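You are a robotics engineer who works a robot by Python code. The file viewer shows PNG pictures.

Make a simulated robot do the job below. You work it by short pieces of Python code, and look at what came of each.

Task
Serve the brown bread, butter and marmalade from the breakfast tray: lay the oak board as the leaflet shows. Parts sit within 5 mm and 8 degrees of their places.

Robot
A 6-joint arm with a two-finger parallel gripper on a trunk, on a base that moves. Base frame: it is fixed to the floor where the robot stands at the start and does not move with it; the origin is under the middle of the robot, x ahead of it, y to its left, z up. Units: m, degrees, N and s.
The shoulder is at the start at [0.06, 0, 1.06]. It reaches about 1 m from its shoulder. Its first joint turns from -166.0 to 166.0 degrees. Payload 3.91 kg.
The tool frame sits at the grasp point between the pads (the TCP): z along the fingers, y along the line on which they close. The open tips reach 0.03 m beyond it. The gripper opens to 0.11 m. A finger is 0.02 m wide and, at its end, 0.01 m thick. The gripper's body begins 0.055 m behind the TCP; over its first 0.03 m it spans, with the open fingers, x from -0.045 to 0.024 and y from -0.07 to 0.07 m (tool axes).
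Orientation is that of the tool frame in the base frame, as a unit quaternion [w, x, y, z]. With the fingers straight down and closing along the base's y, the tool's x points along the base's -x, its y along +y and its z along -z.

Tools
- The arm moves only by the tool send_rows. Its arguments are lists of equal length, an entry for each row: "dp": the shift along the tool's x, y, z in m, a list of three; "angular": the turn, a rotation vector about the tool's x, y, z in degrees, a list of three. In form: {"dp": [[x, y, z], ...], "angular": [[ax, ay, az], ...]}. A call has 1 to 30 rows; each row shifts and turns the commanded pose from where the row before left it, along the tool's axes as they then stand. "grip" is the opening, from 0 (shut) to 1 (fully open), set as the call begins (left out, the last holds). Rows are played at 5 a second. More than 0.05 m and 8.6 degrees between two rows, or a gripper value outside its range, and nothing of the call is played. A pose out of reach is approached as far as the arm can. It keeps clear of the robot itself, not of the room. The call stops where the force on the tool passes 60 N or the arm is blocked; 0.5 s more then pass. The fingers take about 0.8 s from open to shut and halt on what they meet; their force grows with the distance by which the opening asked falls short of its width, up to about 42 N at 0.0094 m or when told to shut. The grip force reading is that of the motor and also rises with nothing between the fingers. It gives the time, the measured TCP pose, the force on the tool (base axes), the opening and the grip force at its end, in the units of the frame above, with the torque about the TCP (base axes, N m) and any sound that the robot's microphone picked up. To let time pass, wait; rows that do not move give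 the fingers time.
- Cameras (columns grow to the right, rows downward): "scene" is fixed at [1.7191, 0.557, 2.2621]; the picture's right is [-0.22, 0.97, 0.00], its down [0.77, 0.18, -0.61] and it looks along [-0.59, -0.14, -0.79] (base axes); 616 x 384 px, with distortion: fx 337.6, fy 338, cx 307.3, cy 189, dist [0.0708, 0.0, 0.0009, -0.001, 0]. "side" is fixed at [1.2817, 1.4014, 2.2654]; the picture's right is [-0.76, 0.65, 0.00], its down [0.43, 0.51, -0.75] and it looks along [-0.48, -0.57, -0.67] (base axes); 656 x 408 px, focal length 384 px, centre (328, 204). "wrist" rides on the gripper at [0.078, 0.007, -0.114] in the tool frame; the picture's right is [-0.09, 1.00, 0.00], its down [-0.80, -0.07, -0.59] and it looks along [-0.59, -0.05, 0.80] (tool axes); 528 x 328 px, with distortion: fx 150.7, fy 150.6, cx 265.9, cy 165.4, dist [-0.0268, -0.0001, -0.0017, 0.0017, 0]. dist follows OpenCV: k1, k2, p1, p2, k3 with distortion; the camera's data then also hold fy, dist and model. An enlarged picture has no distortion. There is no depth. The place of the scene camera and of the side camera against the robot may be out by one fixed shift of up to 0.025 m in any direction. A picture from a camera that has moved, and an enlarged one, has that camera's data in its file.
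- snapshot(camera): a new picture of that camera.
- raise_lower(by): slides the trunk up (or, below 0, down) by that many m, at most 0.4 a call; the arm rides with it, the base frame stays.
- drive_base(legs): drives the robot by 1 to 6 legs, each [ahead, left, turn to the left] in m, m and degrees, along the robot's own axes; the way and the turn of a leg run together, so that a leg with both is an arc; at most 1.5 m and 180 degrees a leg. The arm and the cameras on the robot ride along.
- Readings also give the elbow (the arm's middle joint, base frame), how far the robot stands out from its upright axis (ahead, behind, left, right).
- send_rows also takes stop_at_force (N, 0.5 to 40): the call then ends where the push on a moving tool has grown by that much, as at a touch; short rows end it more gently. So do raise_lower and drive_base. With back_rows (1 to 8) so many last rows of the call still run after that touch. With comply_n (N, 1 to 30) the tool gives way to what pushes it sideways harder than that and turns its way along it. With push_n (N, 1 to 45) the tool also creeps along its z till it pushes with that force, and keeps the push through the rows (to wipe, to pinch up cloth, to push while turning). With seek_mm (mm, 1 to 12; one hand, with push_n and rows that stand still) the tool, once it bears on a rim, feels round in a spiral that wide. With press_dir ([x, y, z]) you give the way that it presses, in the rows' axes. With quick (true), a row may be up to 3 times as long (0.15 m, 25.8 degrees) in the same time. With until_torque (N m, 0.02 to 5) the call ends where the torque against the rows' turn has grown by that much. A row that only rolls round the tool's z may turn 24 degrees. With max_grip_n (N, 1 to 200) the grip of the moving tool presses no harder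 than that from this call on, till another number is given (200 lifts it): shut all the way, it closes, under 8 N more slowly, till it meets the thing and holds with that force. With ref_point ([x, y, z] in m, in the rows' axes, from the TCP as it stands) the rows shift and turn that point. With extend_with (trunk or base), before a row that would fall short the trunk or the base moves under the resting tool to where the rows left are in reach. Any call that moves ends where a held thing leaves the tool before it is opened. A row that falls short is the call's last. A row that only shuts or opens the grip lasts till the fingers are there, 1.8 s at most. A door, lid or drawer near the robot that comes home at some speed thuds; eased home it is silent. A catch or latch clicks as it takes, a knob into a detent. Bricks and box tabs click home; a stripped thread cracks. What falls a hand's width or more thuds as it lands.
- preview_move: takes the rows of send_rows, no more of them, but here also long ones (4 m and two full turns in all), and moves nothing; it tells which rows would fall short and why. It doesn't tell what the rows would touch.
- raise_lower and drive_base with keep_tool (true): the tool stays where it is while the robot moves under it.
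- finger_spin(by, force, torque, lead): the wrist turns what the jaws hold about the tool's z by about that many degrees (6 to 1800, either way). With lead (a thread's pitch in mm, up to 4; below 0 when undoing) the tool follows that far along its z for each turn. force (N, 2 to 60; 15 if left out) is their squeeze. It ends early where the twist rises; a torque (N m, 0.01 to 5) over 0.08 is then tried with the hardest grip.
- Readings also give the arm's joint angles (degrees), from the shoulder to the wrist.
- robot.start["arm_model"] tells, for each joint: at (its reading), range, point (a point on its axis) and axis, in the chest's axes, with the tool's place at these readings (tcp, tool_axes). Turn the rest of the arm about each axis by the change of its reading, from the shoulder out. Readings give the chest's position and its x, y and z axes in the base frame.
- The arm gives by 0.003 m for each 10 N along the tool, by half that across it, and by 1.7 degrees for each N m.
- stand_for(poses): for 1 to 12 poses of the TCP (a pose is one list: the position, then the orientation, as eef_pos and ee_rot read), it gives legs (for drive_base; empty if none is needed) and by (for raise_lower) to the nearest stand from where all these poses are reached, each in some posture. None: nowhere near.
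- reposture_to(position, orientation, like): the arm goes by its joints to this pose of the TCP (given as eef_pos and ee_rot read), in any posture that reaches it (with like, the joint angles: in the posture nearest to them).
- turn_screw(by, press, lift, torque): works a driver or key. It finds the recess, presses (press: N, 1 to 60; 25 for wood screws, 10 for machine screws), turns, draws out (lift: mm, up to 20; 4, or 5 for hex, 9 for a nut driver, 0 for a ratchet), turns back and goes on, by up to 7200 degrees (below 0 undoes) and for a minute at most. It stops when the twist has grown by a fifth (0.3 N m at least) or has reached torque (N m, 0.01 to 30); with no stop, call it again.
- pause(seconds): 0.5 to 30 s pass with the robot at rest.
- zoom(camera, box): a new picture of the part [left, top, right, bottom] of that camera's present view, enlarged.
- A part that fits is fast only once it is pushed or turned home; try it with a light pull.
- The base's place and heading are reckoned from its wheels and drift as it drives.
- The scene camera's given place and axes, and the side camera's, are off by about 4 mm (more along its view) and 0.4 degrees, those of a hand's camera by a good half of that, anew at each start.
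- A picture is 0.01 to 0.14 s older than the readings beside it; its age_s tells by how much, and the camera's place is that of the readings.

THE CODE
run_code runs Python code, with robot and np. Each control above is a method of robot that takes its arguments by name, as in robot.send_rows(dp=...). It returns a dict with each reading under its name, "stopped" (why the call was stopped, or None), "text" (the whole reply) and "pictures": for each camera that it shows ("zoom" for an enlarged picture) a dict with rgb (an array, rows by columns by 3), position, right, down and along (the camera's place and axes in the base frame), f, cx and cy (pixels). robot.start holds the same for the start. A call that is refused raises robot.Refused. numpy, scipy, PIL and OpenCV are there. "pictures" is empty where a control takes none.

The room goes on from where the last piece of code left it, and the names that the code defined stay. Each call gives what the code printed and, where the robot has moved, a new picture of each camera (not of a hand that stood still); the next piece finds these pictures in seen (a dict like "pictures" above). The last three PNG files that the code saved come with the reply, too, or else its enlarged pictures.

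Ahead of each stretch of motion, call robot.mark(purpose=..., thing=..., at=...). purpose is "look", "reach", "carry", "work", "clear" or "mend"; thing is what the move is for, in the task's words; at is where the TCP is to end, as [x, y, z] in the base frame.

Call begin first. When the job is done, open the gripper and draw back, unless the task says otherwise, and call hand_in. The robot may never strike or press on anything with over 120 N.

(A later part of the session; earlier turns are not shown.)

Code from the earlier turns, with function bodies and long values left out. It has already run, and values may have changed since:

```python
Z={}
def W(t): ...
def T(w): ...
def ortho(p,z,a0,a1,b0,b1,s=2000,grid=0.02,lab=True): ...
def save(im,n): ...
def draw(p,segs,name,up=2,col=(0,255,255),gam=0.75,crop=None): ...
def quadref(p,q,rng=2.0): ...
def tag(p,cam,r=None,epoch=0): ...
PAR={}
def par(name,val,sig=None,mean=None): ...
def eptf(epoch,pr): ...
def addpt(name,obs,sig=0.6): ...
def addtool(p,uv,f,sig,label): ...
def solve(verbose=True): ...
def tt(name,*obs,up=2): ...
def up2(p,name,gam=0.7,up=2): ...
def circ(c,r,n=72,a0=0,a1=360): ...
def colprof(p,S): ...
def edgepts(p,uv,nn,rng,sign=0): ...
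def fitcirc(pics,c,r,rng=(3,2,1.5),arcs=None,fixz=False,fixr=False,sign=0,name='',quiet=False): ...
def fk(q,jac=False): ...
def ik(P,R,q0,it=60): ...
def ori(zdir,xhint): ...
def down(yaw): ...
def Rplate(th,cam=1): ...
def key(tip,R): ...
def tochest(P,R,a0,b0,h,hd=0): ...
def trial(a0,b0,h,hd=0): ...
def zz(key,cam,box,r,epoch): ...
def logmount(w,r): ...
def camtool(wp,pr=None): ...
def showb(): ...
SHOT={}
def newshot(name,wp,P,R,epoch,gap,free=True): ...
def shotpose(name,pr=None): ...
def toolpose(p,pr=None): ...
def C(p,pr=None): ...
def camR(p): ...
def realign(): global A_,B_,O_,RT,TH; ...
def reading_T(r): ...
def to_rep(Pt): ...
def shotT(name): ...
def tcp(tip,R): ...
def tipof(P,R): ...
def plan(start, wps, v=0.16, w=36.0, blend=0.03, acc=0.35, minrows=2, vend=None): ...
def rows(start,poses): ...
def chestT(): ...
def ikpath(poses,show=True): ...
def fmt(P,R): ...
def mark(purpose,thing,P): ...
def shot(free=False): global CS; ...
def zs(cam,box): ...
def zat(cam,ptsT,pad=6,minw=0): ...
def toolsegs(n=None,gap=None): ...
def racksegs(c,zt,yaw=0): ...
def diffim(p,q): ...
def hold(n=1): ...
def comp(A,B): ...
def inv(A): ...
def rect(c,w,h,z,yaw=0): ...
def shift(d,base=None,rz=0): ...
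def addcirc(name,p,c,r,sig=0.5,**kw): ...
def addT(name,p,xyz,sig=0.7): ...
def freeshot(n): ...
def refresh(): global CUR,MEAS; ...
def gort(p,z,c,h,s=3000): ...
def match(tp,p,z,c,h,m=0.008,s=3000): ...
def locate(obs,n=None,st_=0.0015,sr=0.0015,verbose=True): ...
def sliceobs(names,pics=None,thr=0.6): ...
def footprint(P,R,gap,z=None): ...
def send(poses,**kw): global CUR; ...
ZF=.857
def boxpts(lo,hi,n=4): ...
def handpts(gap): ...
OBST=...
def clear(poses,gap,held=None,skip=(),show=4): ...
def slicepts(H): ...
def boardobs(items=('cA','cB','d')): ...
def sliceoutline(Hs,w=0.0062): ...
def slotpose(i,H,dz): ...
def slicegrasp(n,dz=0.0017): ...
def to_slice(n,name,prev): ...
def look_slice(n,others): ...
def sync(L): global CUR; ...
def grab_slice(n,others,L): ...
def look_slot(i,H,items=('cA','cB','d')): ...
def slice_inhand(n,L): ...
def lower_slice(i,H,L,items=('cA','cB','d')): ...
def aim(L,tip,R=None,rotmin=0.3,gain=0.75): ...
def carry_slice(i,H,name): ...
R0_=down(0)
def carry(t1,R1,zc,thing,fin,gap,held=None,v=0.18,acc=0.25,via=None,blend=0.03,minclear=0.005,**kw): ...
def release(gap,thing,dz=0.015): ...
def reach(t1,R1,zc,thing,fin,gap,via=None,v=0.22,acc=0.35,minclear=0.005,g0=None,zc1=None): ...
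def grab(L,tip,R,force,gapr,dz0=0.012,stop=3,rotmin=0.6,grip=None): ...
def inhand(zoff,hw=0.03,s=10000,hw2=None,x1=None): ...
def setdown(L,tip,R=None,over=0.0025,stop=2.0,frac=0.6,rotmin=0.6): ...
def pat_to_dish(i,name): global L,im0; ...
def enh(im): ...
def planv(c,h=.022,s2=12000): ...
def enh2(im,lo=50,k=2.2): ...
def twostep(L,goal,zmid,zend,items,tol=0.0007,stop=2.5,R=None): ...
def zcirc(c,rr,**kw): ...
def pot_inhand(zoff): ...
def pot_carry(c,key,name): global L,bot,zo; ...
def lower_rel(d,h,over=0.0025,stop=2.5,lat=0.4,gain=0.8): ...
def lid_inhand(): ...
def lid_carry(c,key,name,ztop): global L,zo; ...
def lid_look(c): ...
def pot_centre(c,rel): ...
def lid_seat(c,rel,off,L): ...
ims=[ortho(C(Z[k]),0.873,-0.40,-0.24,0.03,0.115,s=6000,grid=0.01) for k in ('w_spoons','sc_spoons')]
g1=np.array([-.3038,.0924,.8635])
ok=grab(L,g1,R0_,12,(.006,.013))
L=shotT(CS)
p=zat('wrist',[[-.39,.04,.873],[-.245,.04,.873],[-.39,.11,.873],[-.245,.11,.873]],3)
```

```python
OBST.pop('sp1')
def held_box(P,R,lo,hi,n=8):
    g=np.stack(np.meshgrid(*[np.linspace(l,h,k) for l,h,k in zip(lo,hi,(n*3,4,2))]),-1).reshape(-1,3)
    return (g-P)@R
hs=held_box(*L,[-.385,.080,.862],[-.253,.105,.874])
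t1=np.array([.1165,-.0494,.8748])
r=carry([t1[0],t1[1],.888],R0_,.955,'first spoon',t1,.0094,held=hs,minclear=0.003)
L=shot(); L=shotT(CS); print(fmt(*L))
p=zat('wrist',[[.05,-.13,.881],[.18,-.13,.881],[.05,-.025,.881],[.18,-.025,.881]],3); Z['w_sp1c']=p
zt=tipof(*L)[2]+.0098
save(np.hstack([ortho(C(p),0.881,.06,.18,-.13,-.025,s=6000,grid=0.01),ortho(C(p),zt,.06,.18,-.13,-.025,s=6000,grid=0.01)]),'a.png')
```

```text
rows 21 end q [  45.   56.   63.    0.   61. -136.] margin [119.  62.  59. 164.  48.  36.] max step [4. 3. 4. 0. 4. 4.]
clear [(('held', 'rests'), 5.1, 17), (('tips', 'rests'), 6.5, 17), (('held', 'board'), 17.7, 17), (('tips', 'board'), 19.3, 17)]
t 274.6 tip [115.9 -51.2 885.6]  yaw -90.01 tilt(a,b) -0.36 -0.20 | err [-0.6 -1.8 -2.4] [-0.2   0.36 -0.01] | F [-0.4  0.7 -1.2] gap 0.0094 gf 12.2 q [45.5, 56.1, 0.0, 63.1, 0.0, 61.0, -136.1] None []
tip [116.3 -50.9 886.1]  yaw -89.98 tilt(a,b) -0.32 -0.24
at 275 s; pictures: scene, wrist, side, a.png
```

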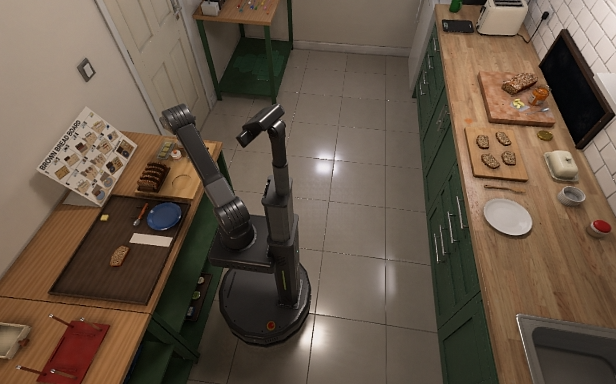

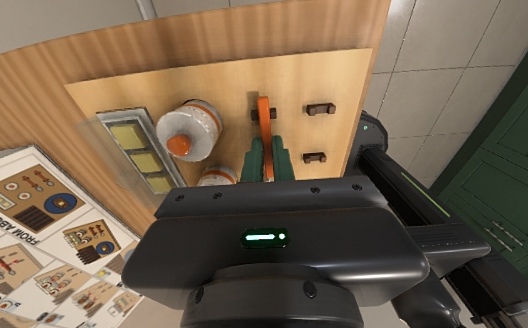

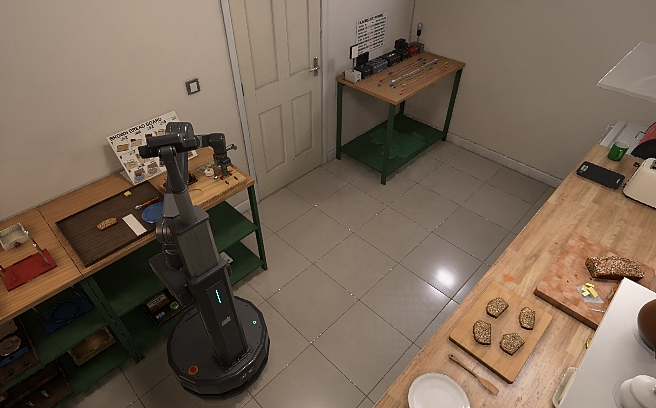

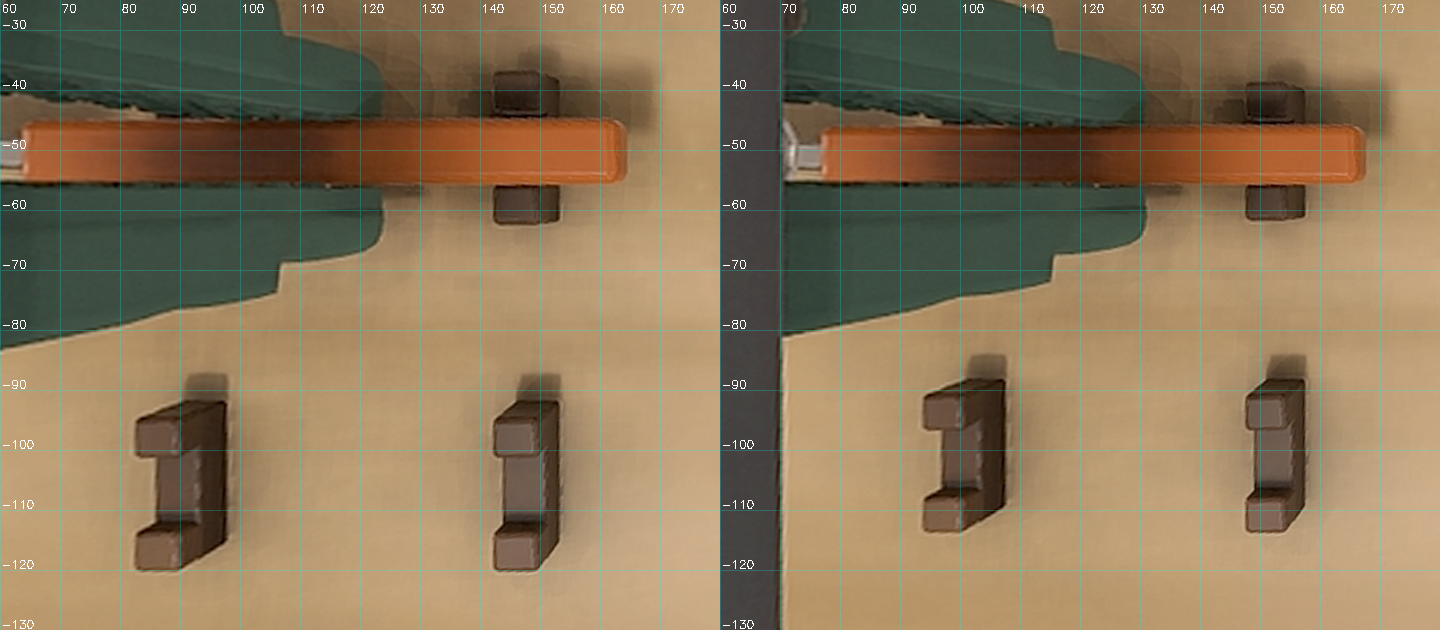

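```python
r=lower_rel([-.0004,.0013],.0112,over=.0025,stop=2.0,lat=0.3)
L=shot(); L=shotT(CS); print(fmt(*L))
p=zat('wrist',[[.05,-.13,.881],[.18,-.13,.881],[.05,-.025,.881],[.18,-.025,.881]],3); Z['w_sp1d']=p
zt=tipof(*L)[2]+.0098
save(np.hstack([ortho(C(p),0.881,.06,.18,-.13,-.025,s=6000,grid=0.01),ortho(C(p),zt,.06,.18,-.13,-.025,s=6000,grid=0.01)]),'a.png')
z=zat('side',[[.03,-.13,.868],[.17,-.13,.868],[.03,-.03,.885],[.17,-.03,.885]],2); up2(z,'b.png')
```

```text
t 276.5 tip [114.9 -50.3 873.6]  yaw -90.01 tilt(a,b) -0.36 -0.20 | err [-1.2 -1.9 -0.7] [-0.2   0.36 -0.01] | F [ 0.  -0.6  0.7] gap 0.0094 gf 12.5 q [45.3, 57.1, 0.0, 63.3, 0.0, 59.8, -135.9] stopped in row 5: the force on the tool changed by as much as was asked; the commanded pose now lies on the row's line, as far along as the tool got ["stopped in row 5: the force on the tool changed by as much as was asked; the commanded pose now lies on the row's line, as far along as the tool got"]
tip [115.4 -49.8 873.4]  yaw -90.01 tilt(a,b) -0.29 -0.23
at 277 s; pictures: scene, wrist, side, a.png, b.png
```

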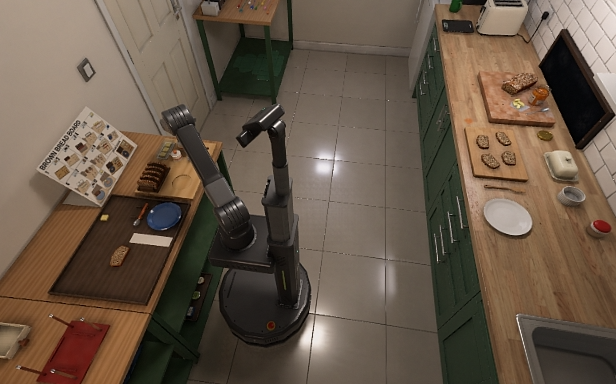

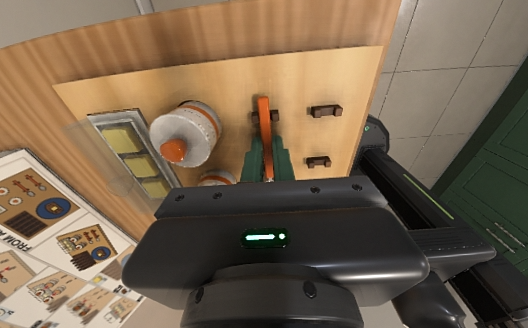

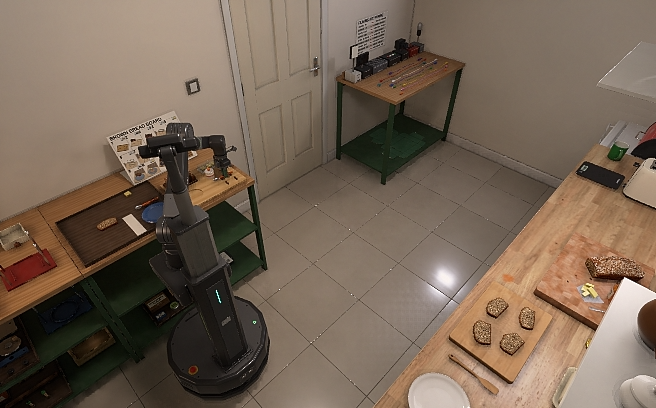

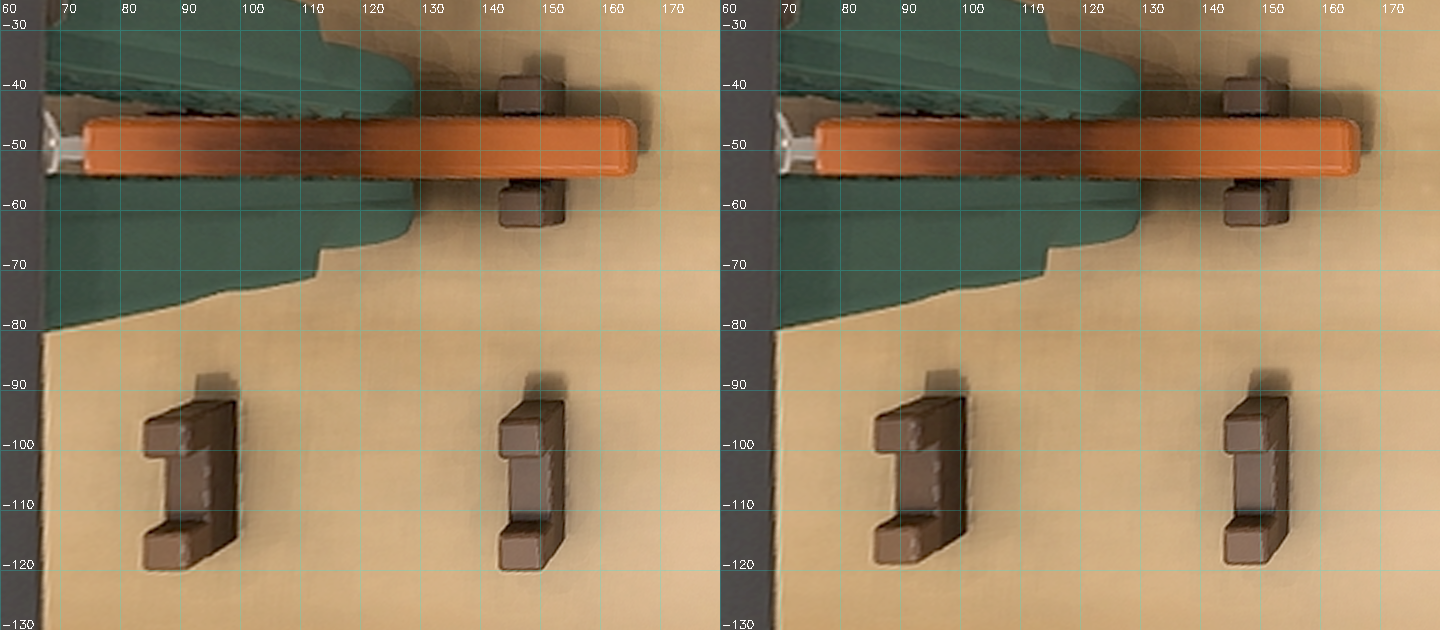

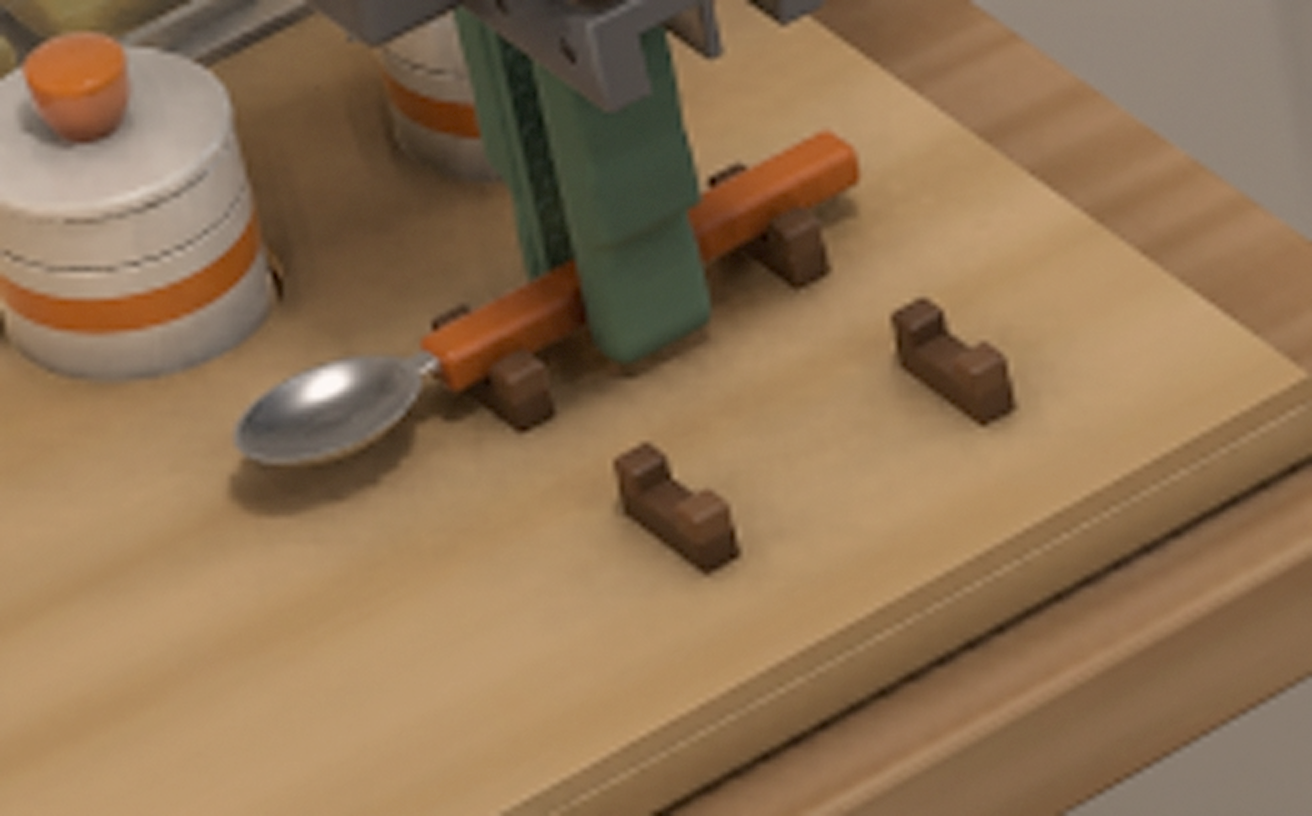

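```python
r=release(.024,'first spoon',0.02)
OBST['spA']=(.037,.168,-.062,-.037,.885)
L=shot(); p=zat('wrist',[[.03,-.13,.881],[.18,-.13,.881],[.03,-.025,.881],[.18,-.025,.881]],3); Z['w_sp1e']=p
im1=ortho(C(p),0.884,.03,.18,-.075,-.025,s=7000,grid=0.01)
g2=np.array([-.3035,.0563,.8635])
r=reach([g2[0],g2[1],.886],R0_,.955,'second spoon',g2,.026,minclear=0.004)
L=shot(); L=shotT(CS); print(fmt(*L))
p=zat('wrist',[[-.39,.02,.873],[-.245,.02,.873],[-.39,.09,.873],[-.245,.09,.873]],3); Z['w_sp2']=p
save(np.vstack([im1,ortho(C(p),0.8735,-0.39,-0.24,0.02,0.09,s=7000,grid=0.01)[:,:im1.shape[1]]]) if True else None,'a.png')
```

```text
t 278.1 tip [115.9 -49.7 893.6]  yaw -90.01 tilt(a,b) -0.45 0.15 | err [-0.3 -1.4 -1.2] [ 0.15  0.45 -0.01] | F [-0.7  0.3  1. ] gap 0.0241 gf 0.1 q [45.4, 55.4, 0.0, 63.0, 0.4, 61.6, -136.3] None []
rows 16 end q [  0.  44.  89.  -0.  47. -91.] margin [119.  63.  60. 164.  48.  36.] max step [5. 3. 5. 0. 4. 5.]
clear [(('tips', 'sp2'), 14.2, 13), (('tips', 'plate'), 14.2, 13), (('tips', 'in1'), 25.5, 6), (('tips', 'in0'), 25.6, 6)]
clear [(('tips', 'potB'), 28.4, 0), (('tips', 'spA'), 37.0, 0)]
t 282.3 tip [-304.9   55.   887.9]  yaw -90.01 tilt(a,b) -0.11 0.13 | err [-1.4 -1.3  1.9] [ 0.13  0.11 -0.01] | F [-0.3  0.9  0.7] gap 0.0263 gf 0.0 q [0.1, 43.6, 0.0, 89.8, 0.1, 46.5, -90.8] None []
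tip [-304.7   55.   887.7]  yaw -89.94 tilt(a,b) -0.11 0.11
at 282 s; pictures: scene, wrist, side, a.png
```

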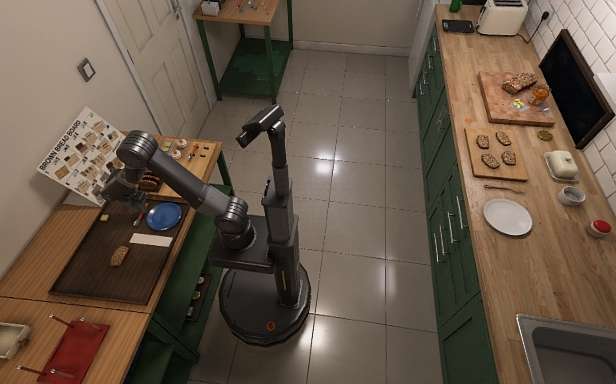

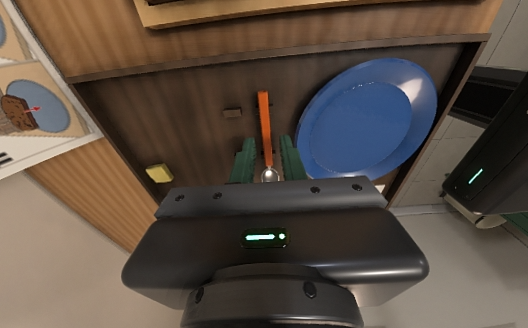

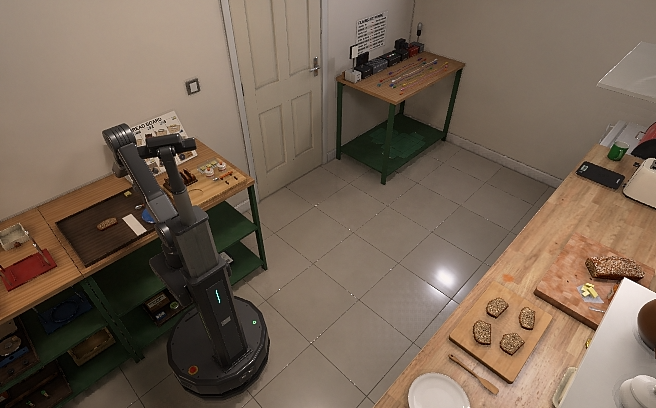

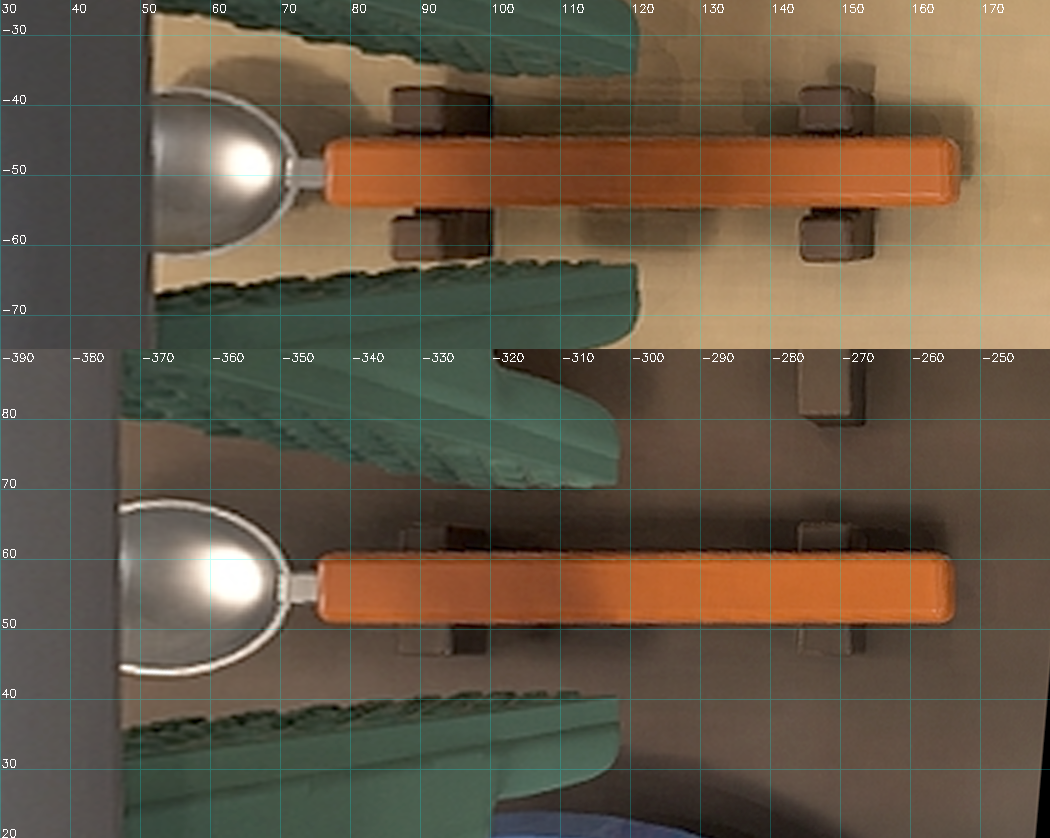

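```python
g2=np.array([-.3042,.0560,.8635])
ok=grab(L,g2,R0_,12,(.006,.013)); print(ok)
L=shot(); L=shotT(CS); print(fmt(*L))
p=zat('wrist',[[-.39,.02,.873],[-.245,.02,.873],[-.39,.09,.873],[-.245,.09,.873]],3)
im1=ortho(C(p),0.8735,-0.36,-0.24,0.03,0.08,s=6000,grid=0.01)
if ok:
    OBST.pop('sp2'); off=tipof(*L)[0]+.3445
    hs=held_box(*L,[-.385,.044,.862],[-.253,.068,.874])
    t2=np.array([.0773+off,-.1074,.874]); zoff=.8735-tipof(*L)[2]
    r=carry([t2[0],t2[1]+.001,.8885],R0_,.948,'second spoon',t2,.0094,held=hs,minclear=0.003)
    L=shot(); L=shotT(CS); print(fmt(*L))
    p=zat('wrist',[[.05,-.135,.881],[.18,-.135,.881],[.05,-.025,.881],[.18,-.025,.881]],3)
    zt=tipof(*L)[2]+zoff
    save(np.hstack([ortho(C(p),0.881,.06,.18,-.135,-.03,s=6000,grid=0.01),ortho(C(p),zt,.06,.18,-.135,-.03,s=6000,grid=0.01)]),'a.png')
save(im1,'b.png')
```

```text
t 284.1 tip [-304.2   55.9  862.6]  yaw -90.01 tilt(a,b) -0.11 0.13 | err [ 0.1  0.2 -0.9] [ 0.13  0.11 -0.01] | F [-0.1 -0.3 -0.5] gap 0.0263 gf 0.0 q [0.1, 46.4, 0.0, 90.0, 0.1, 43.4, -90.8] None []
t 285.6 tip [-304.3   55.7  862.8]  yaw -89.89 tilt(a,b) -0.13 -0.22 | err [ 0.  -0.  -0.7] [-0.22  0.13  0.11] | F [-0.8 -0.8  0.4] gap 0.0094 gf 11.2 q [0.1, 46.5, 0.0, 89.8, 0.1, 43.8, -90.9] None ['mean force: [0.05, 0.08, 0.2]']
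True
tip [-304.7   55.9  862.5]  yaw -89.93 tilt(a,b) -0.09 -0.20
rows 21 end q [  50.   53.   70.    0.   57. -140.] margin [114.  65.  62. 164.  52.  32.] max step [4. 3. 4. 0. 4. 4.]
clear [(('held', 'rests'), 7.0, 17), (('tips', 'rests'), 7.0, 17), (('held', 'in0'), 18.8, 3), (('held', 'board'), 19.7, 17)]
t 290.8 tip [ 117.1 -106.6  884.4]  yaw -89.89 tilt(a,b) -0.13 -0.22 | err [ 0.  -0.2 -4.1] [-0.22  0.13  0.11] | F [-0.7 -0.1 -0.2] gap 0.0094 gf 11.6 q [49.3, 52.9, 0.0, 70.4, -0.1, 56.9, -139.9] None []
tip [ 117.3 -105.9  884.3]  yaw -89.97 tilt(a,b) -0.08 -0.21
at 291 s; pictures: scene, wrist, side, a.png, b.png
```

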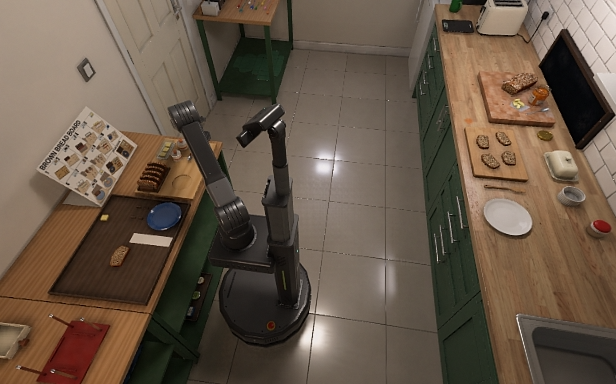

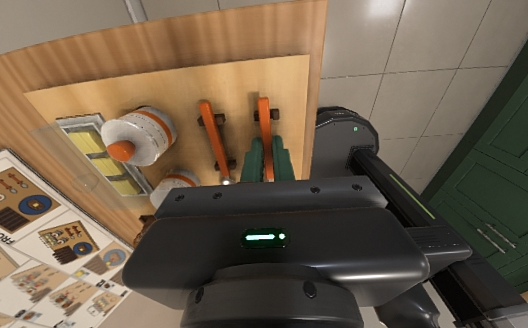

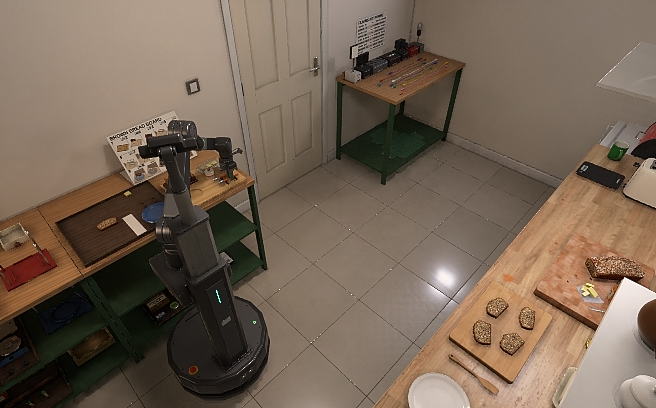

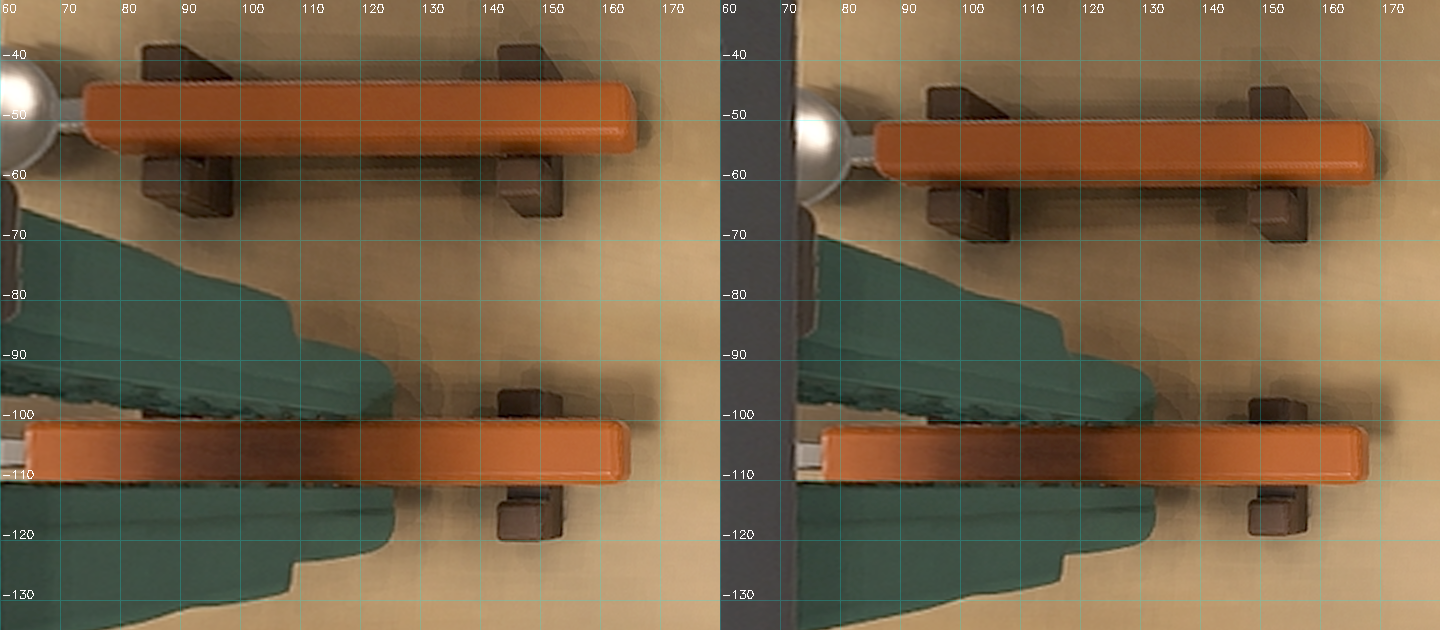

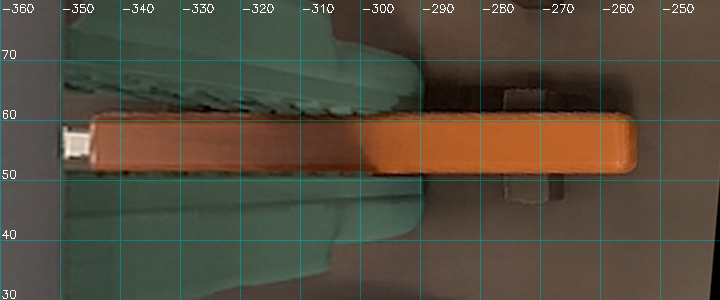

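```python
r=lower_rel([.0003,-.0018],.012,over=.0025,stop=2.0,lat=0.3)
L=shot(); L=shotT(CS); print(fmt(*L))
p=zat('wrist',[[.05,-.135,.881],[.18,-.135,.881],[.05,-.025,.881],[.18,-.025,.881]],3)
save(ortho(C(p),0.883,.06,.18,-.135,-.03,s=6000,grid=0.01),'a.png')
z=zat('side',[[.03,-.13,.868],[.17,-.13,.868],[.03,-.03,.885],[.17,-.03,.885]],2); up2(z,'b.png')
```

```text
t 292.7 tip [ 117.1 -108.   872. ]  yaw -89.89 tilt(a,b) -0.13 -0.22 | err [-0.2 -0.1 -2. ] [-0.22  0.13  0.11] | F [ 0.7  0.5 -1. ] gap 0.0094 gf 11.3 q [49.5, 53.9, 0.0, 70.8, -0.1, 55.4, -140.1] stopped in row 6: the force on the tool changed by as much as was asked; the commanded pose now lies on the row's line, as far along as the tool got ["stopped in row 6: the force on the tool changed by as much as was asked; the commanded pose now lies on the row's line, as far along as the tool got"]
tip [ 116.9 -107.7  872.4]  yaw -89.91 tilt(a,b) -0.10 -0.25
at 293 s; pictures: scene, wrist, side, a.png, b.png
```

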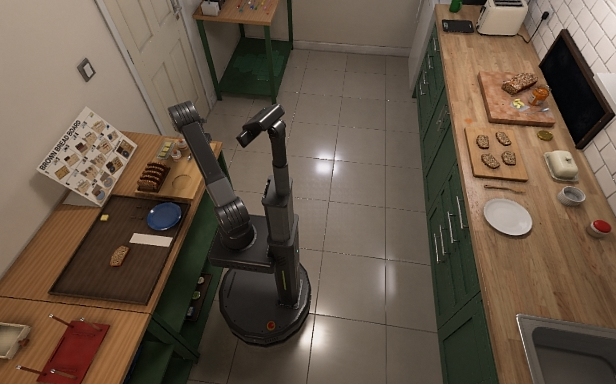

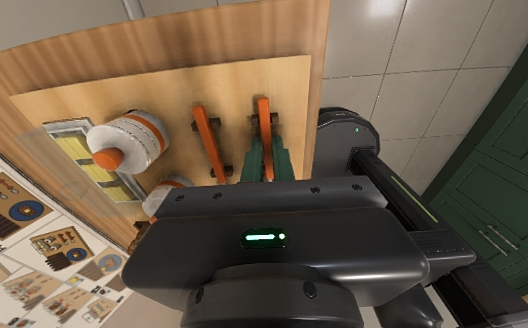

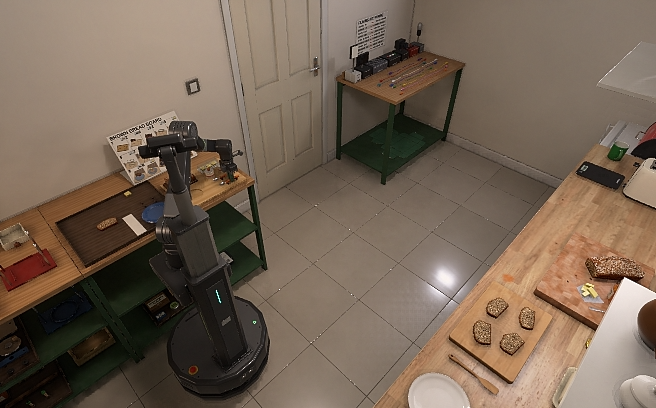

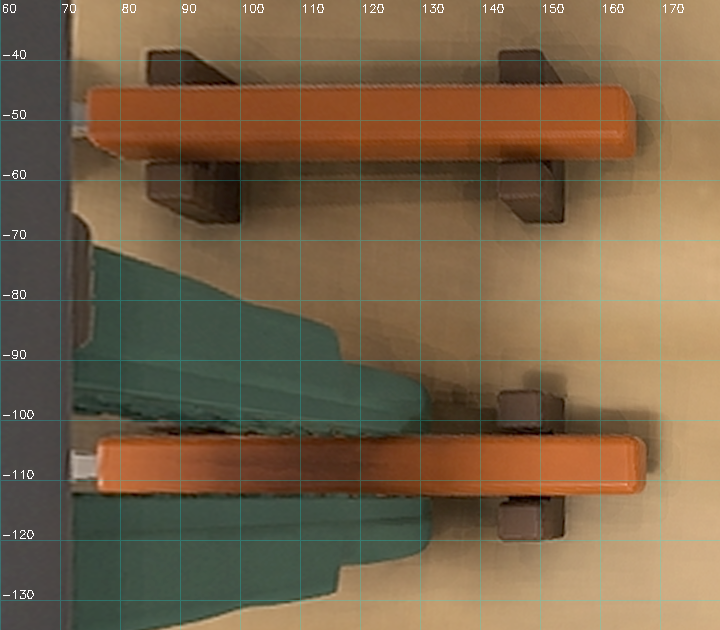

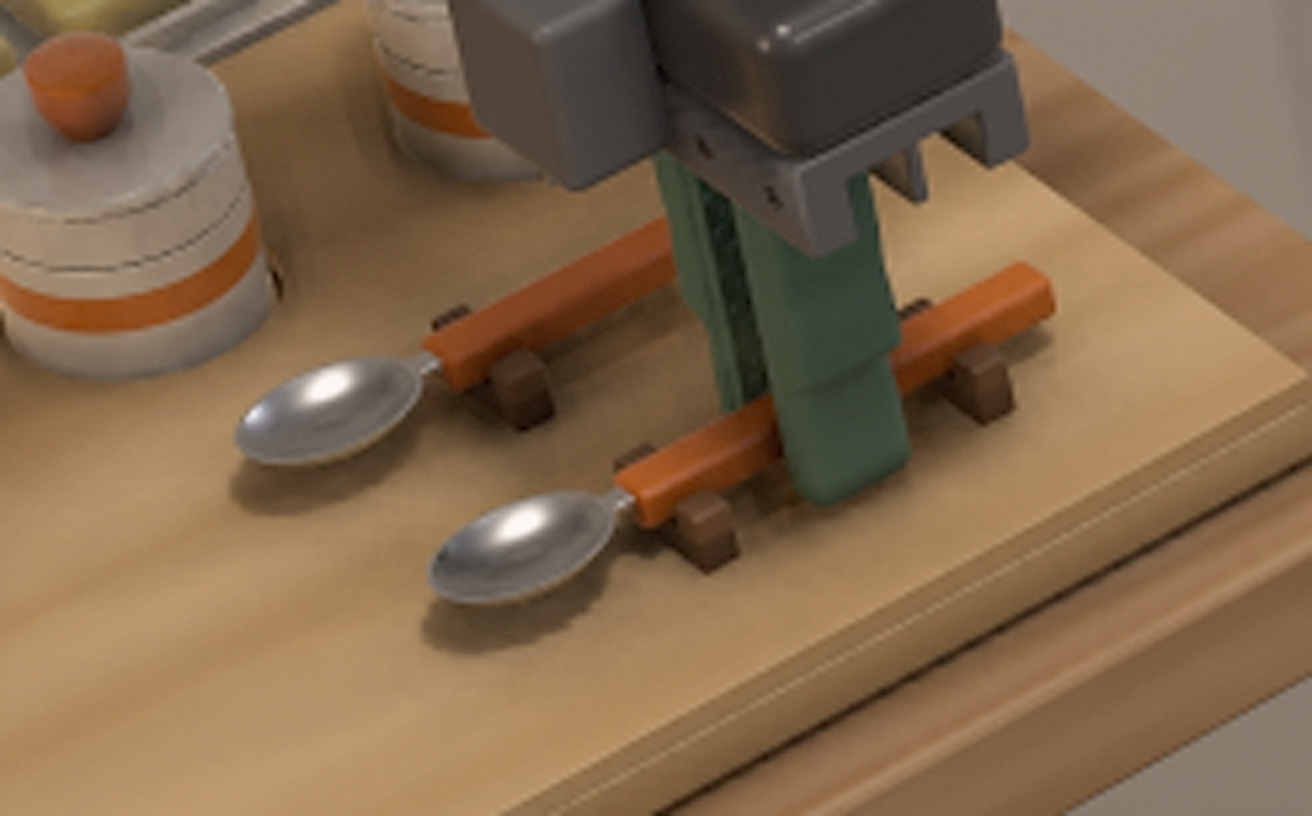

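```python
r=release(.024,'second spoon',0.02)
OBST['spB']=(.037,.168,-.12,-.095,.885)
L=shot(); p=zat('wrist',[[.03,-.135,.881],[.18,-.135,.881],[.03,-.025,.881],[.18,-.025,.881]],3)
save(ortho(C(p),0.8838,.03,.18,-.135,-.03,s=6000,grid=0.01),'a.png')
up2(Z['w_plate_low'],'b.png'); up2(Z['w_plate_low2'],'c.png')
print(T(PAR['plate']),T(PAR['cP']))
for k in ('w_plate_low','w_plate_low2'): print(T(C(Z[k])['position']))
```

```text
t 294.3 tip [ 116.9 -107.9  891.6]  yaw -89.89 tilt(a,b) -0.13 -0.22 | err [-0.4 -0.  -2.5] [-0.22  0.13  0.11] | F [-0.1 -0.3  0.5] gap 0.0244 gf 0.1 q [49.4, 52.2, 0.0, 70.3, -0.1, 57.7, -140.0] None []
[-0.3120521  -0.05418849  0.87382424] [-0.09959508 -0.05957643  0.86822898]
[-0.52593945  0.06172177  0.92431437]
[-0.52573915  0.1373238   0.92501031]
at 294 s; pictures: scene, wrist, side, a.png, b.png, c.png
```

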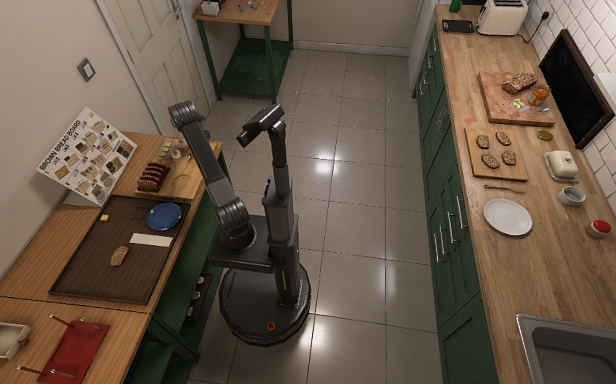

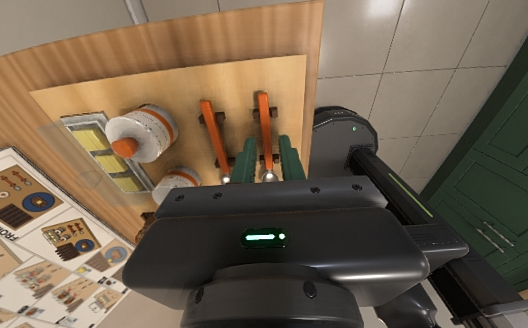

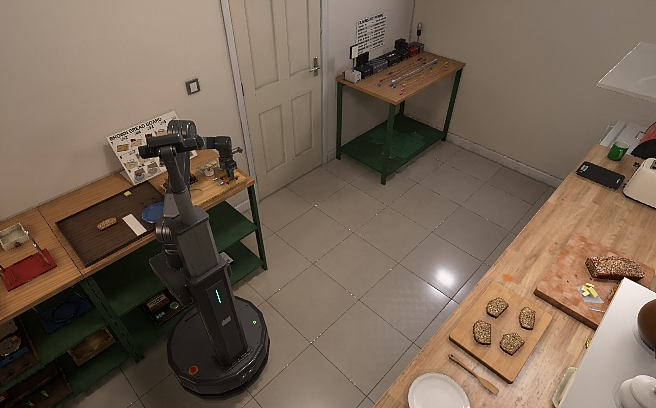

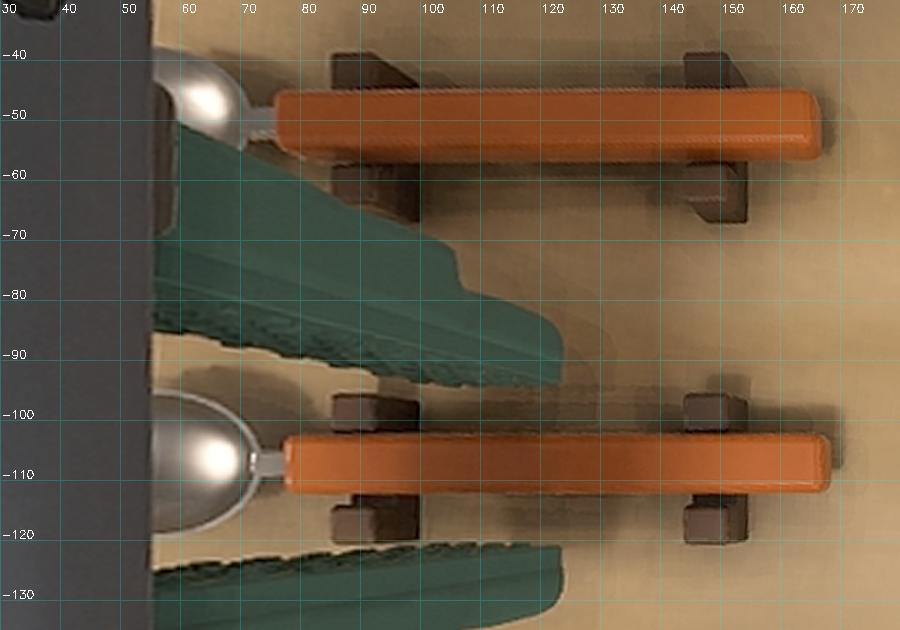

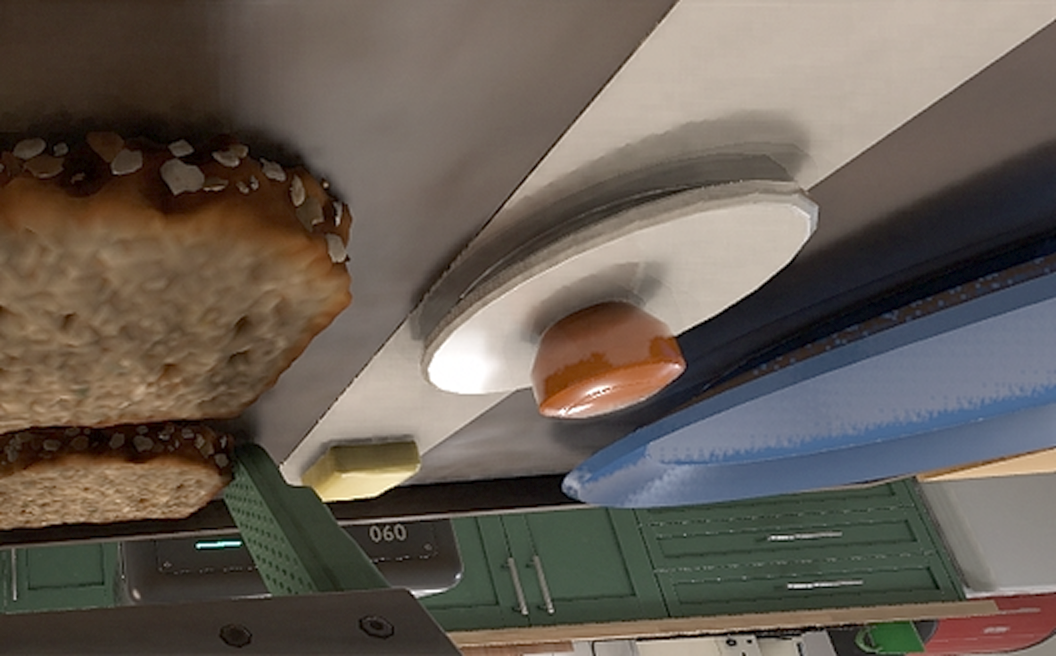

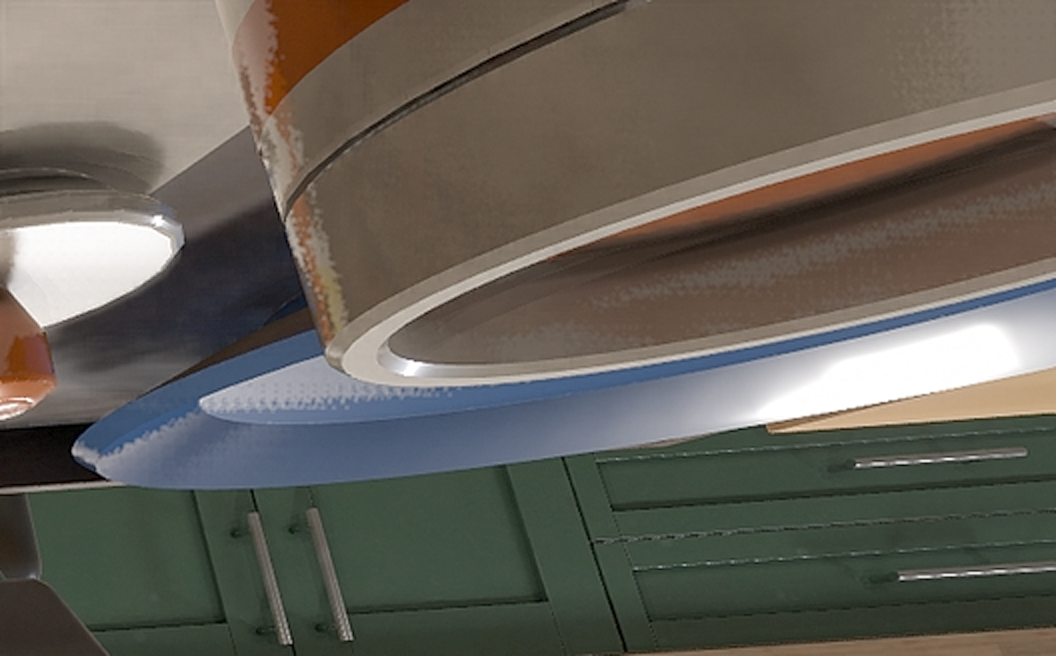

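```python
print(list(SHOT.keys())[-12:])
for n in list(SHOT.keys())[-12:]: print(n,fmt(*shotT(n)))
pc=T(PAR['plate'])
zsc=zat('scene',[[pc[0]+x,pc[1]+y,.874] for x in(-.085,.085) for y in(-.085,.085)],2)
zsi=zat('side',[[pc[0]+x,pc[1]+y,.874] for x in(-.085,.085) for y in(-.085,.085)],2)
names=[n for n in list(SHOT.keys())[-12:] if tipof(*shotT(n))[0]<-.25]
pics=[SHOT[n]['wp'] for n in names]
ims=[ortho(C(p),.874,-.40,-.22,-.145,.035,s=3500,grid=0.02) for p in (pics[-2],zsc)]
save(np.hstack(ims),'a.png')
segs=[W(circ(pc,.078,90,0,360))] if False else [circ(pc,.078,90,0,360),circ(pc-[0,0,.004],.078,90,0,360),circ([pc[0],pc[1],ZF],.048,90,0,360)]
draw(C(zsc),segs,'b.png'); draw(C(zsi),segs,'c.png')
```

```text
['s69', 's70', 's71', 's72', 's73', 's74', 's75', 's76', 's77', 's78', 's79', 's80']
s69 tip [ 58.6  22.5 909.8]  yaw -89.93 tilt(a,b) -0.31 -0.20
s70 tip [ 57.   22.4 929. ]  yaw -89.97 tilt(a,b) -0.32 -0.19
s71 tip [-303.4   93.1  889.4]  yaw -90.02 tilt(a,b) -0.13 0.01
s72 tip [-304.5   92.7  863.7]  yaw -89.97 tilt(a,b) -0.30 -0.22
s73 tip [116.3 -50.9 886.1]  yaw -89.98 tilt(a,b) -0.32 -0.24
s74 tip [115.4 -49.8 873.4]  yaw -90.01 tilt(a,b) -0.29 -0.23
s75 tip [115.9 -49.6 893.5]  yaw -89.97 tilt(a,b) -0.35 0.17
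s76 tip [-304.7   55.   887.7]  yaw -89.94 tilt(a,b) -0.11 0.11
s77 tip [-304.7   55.9  862.5]  yaw -89.93 tilt(a,b) -0.09 -0.20
s78 tip [ 117.3 -105.9  884.3]  yaw -89.97 tilt(a,b) -0.08 -0.21
s79 tip [ 116.9 -107.7  872.4]  yaw -89.91 tilt(a,b) -0.10 -0.25
s80 tip [ 117.8 -107.9  892. ]  yaw -89.95 tilt(a,b) -0.12 -0.21
at 294 s; pictures: a.png, b.png, c.png
```

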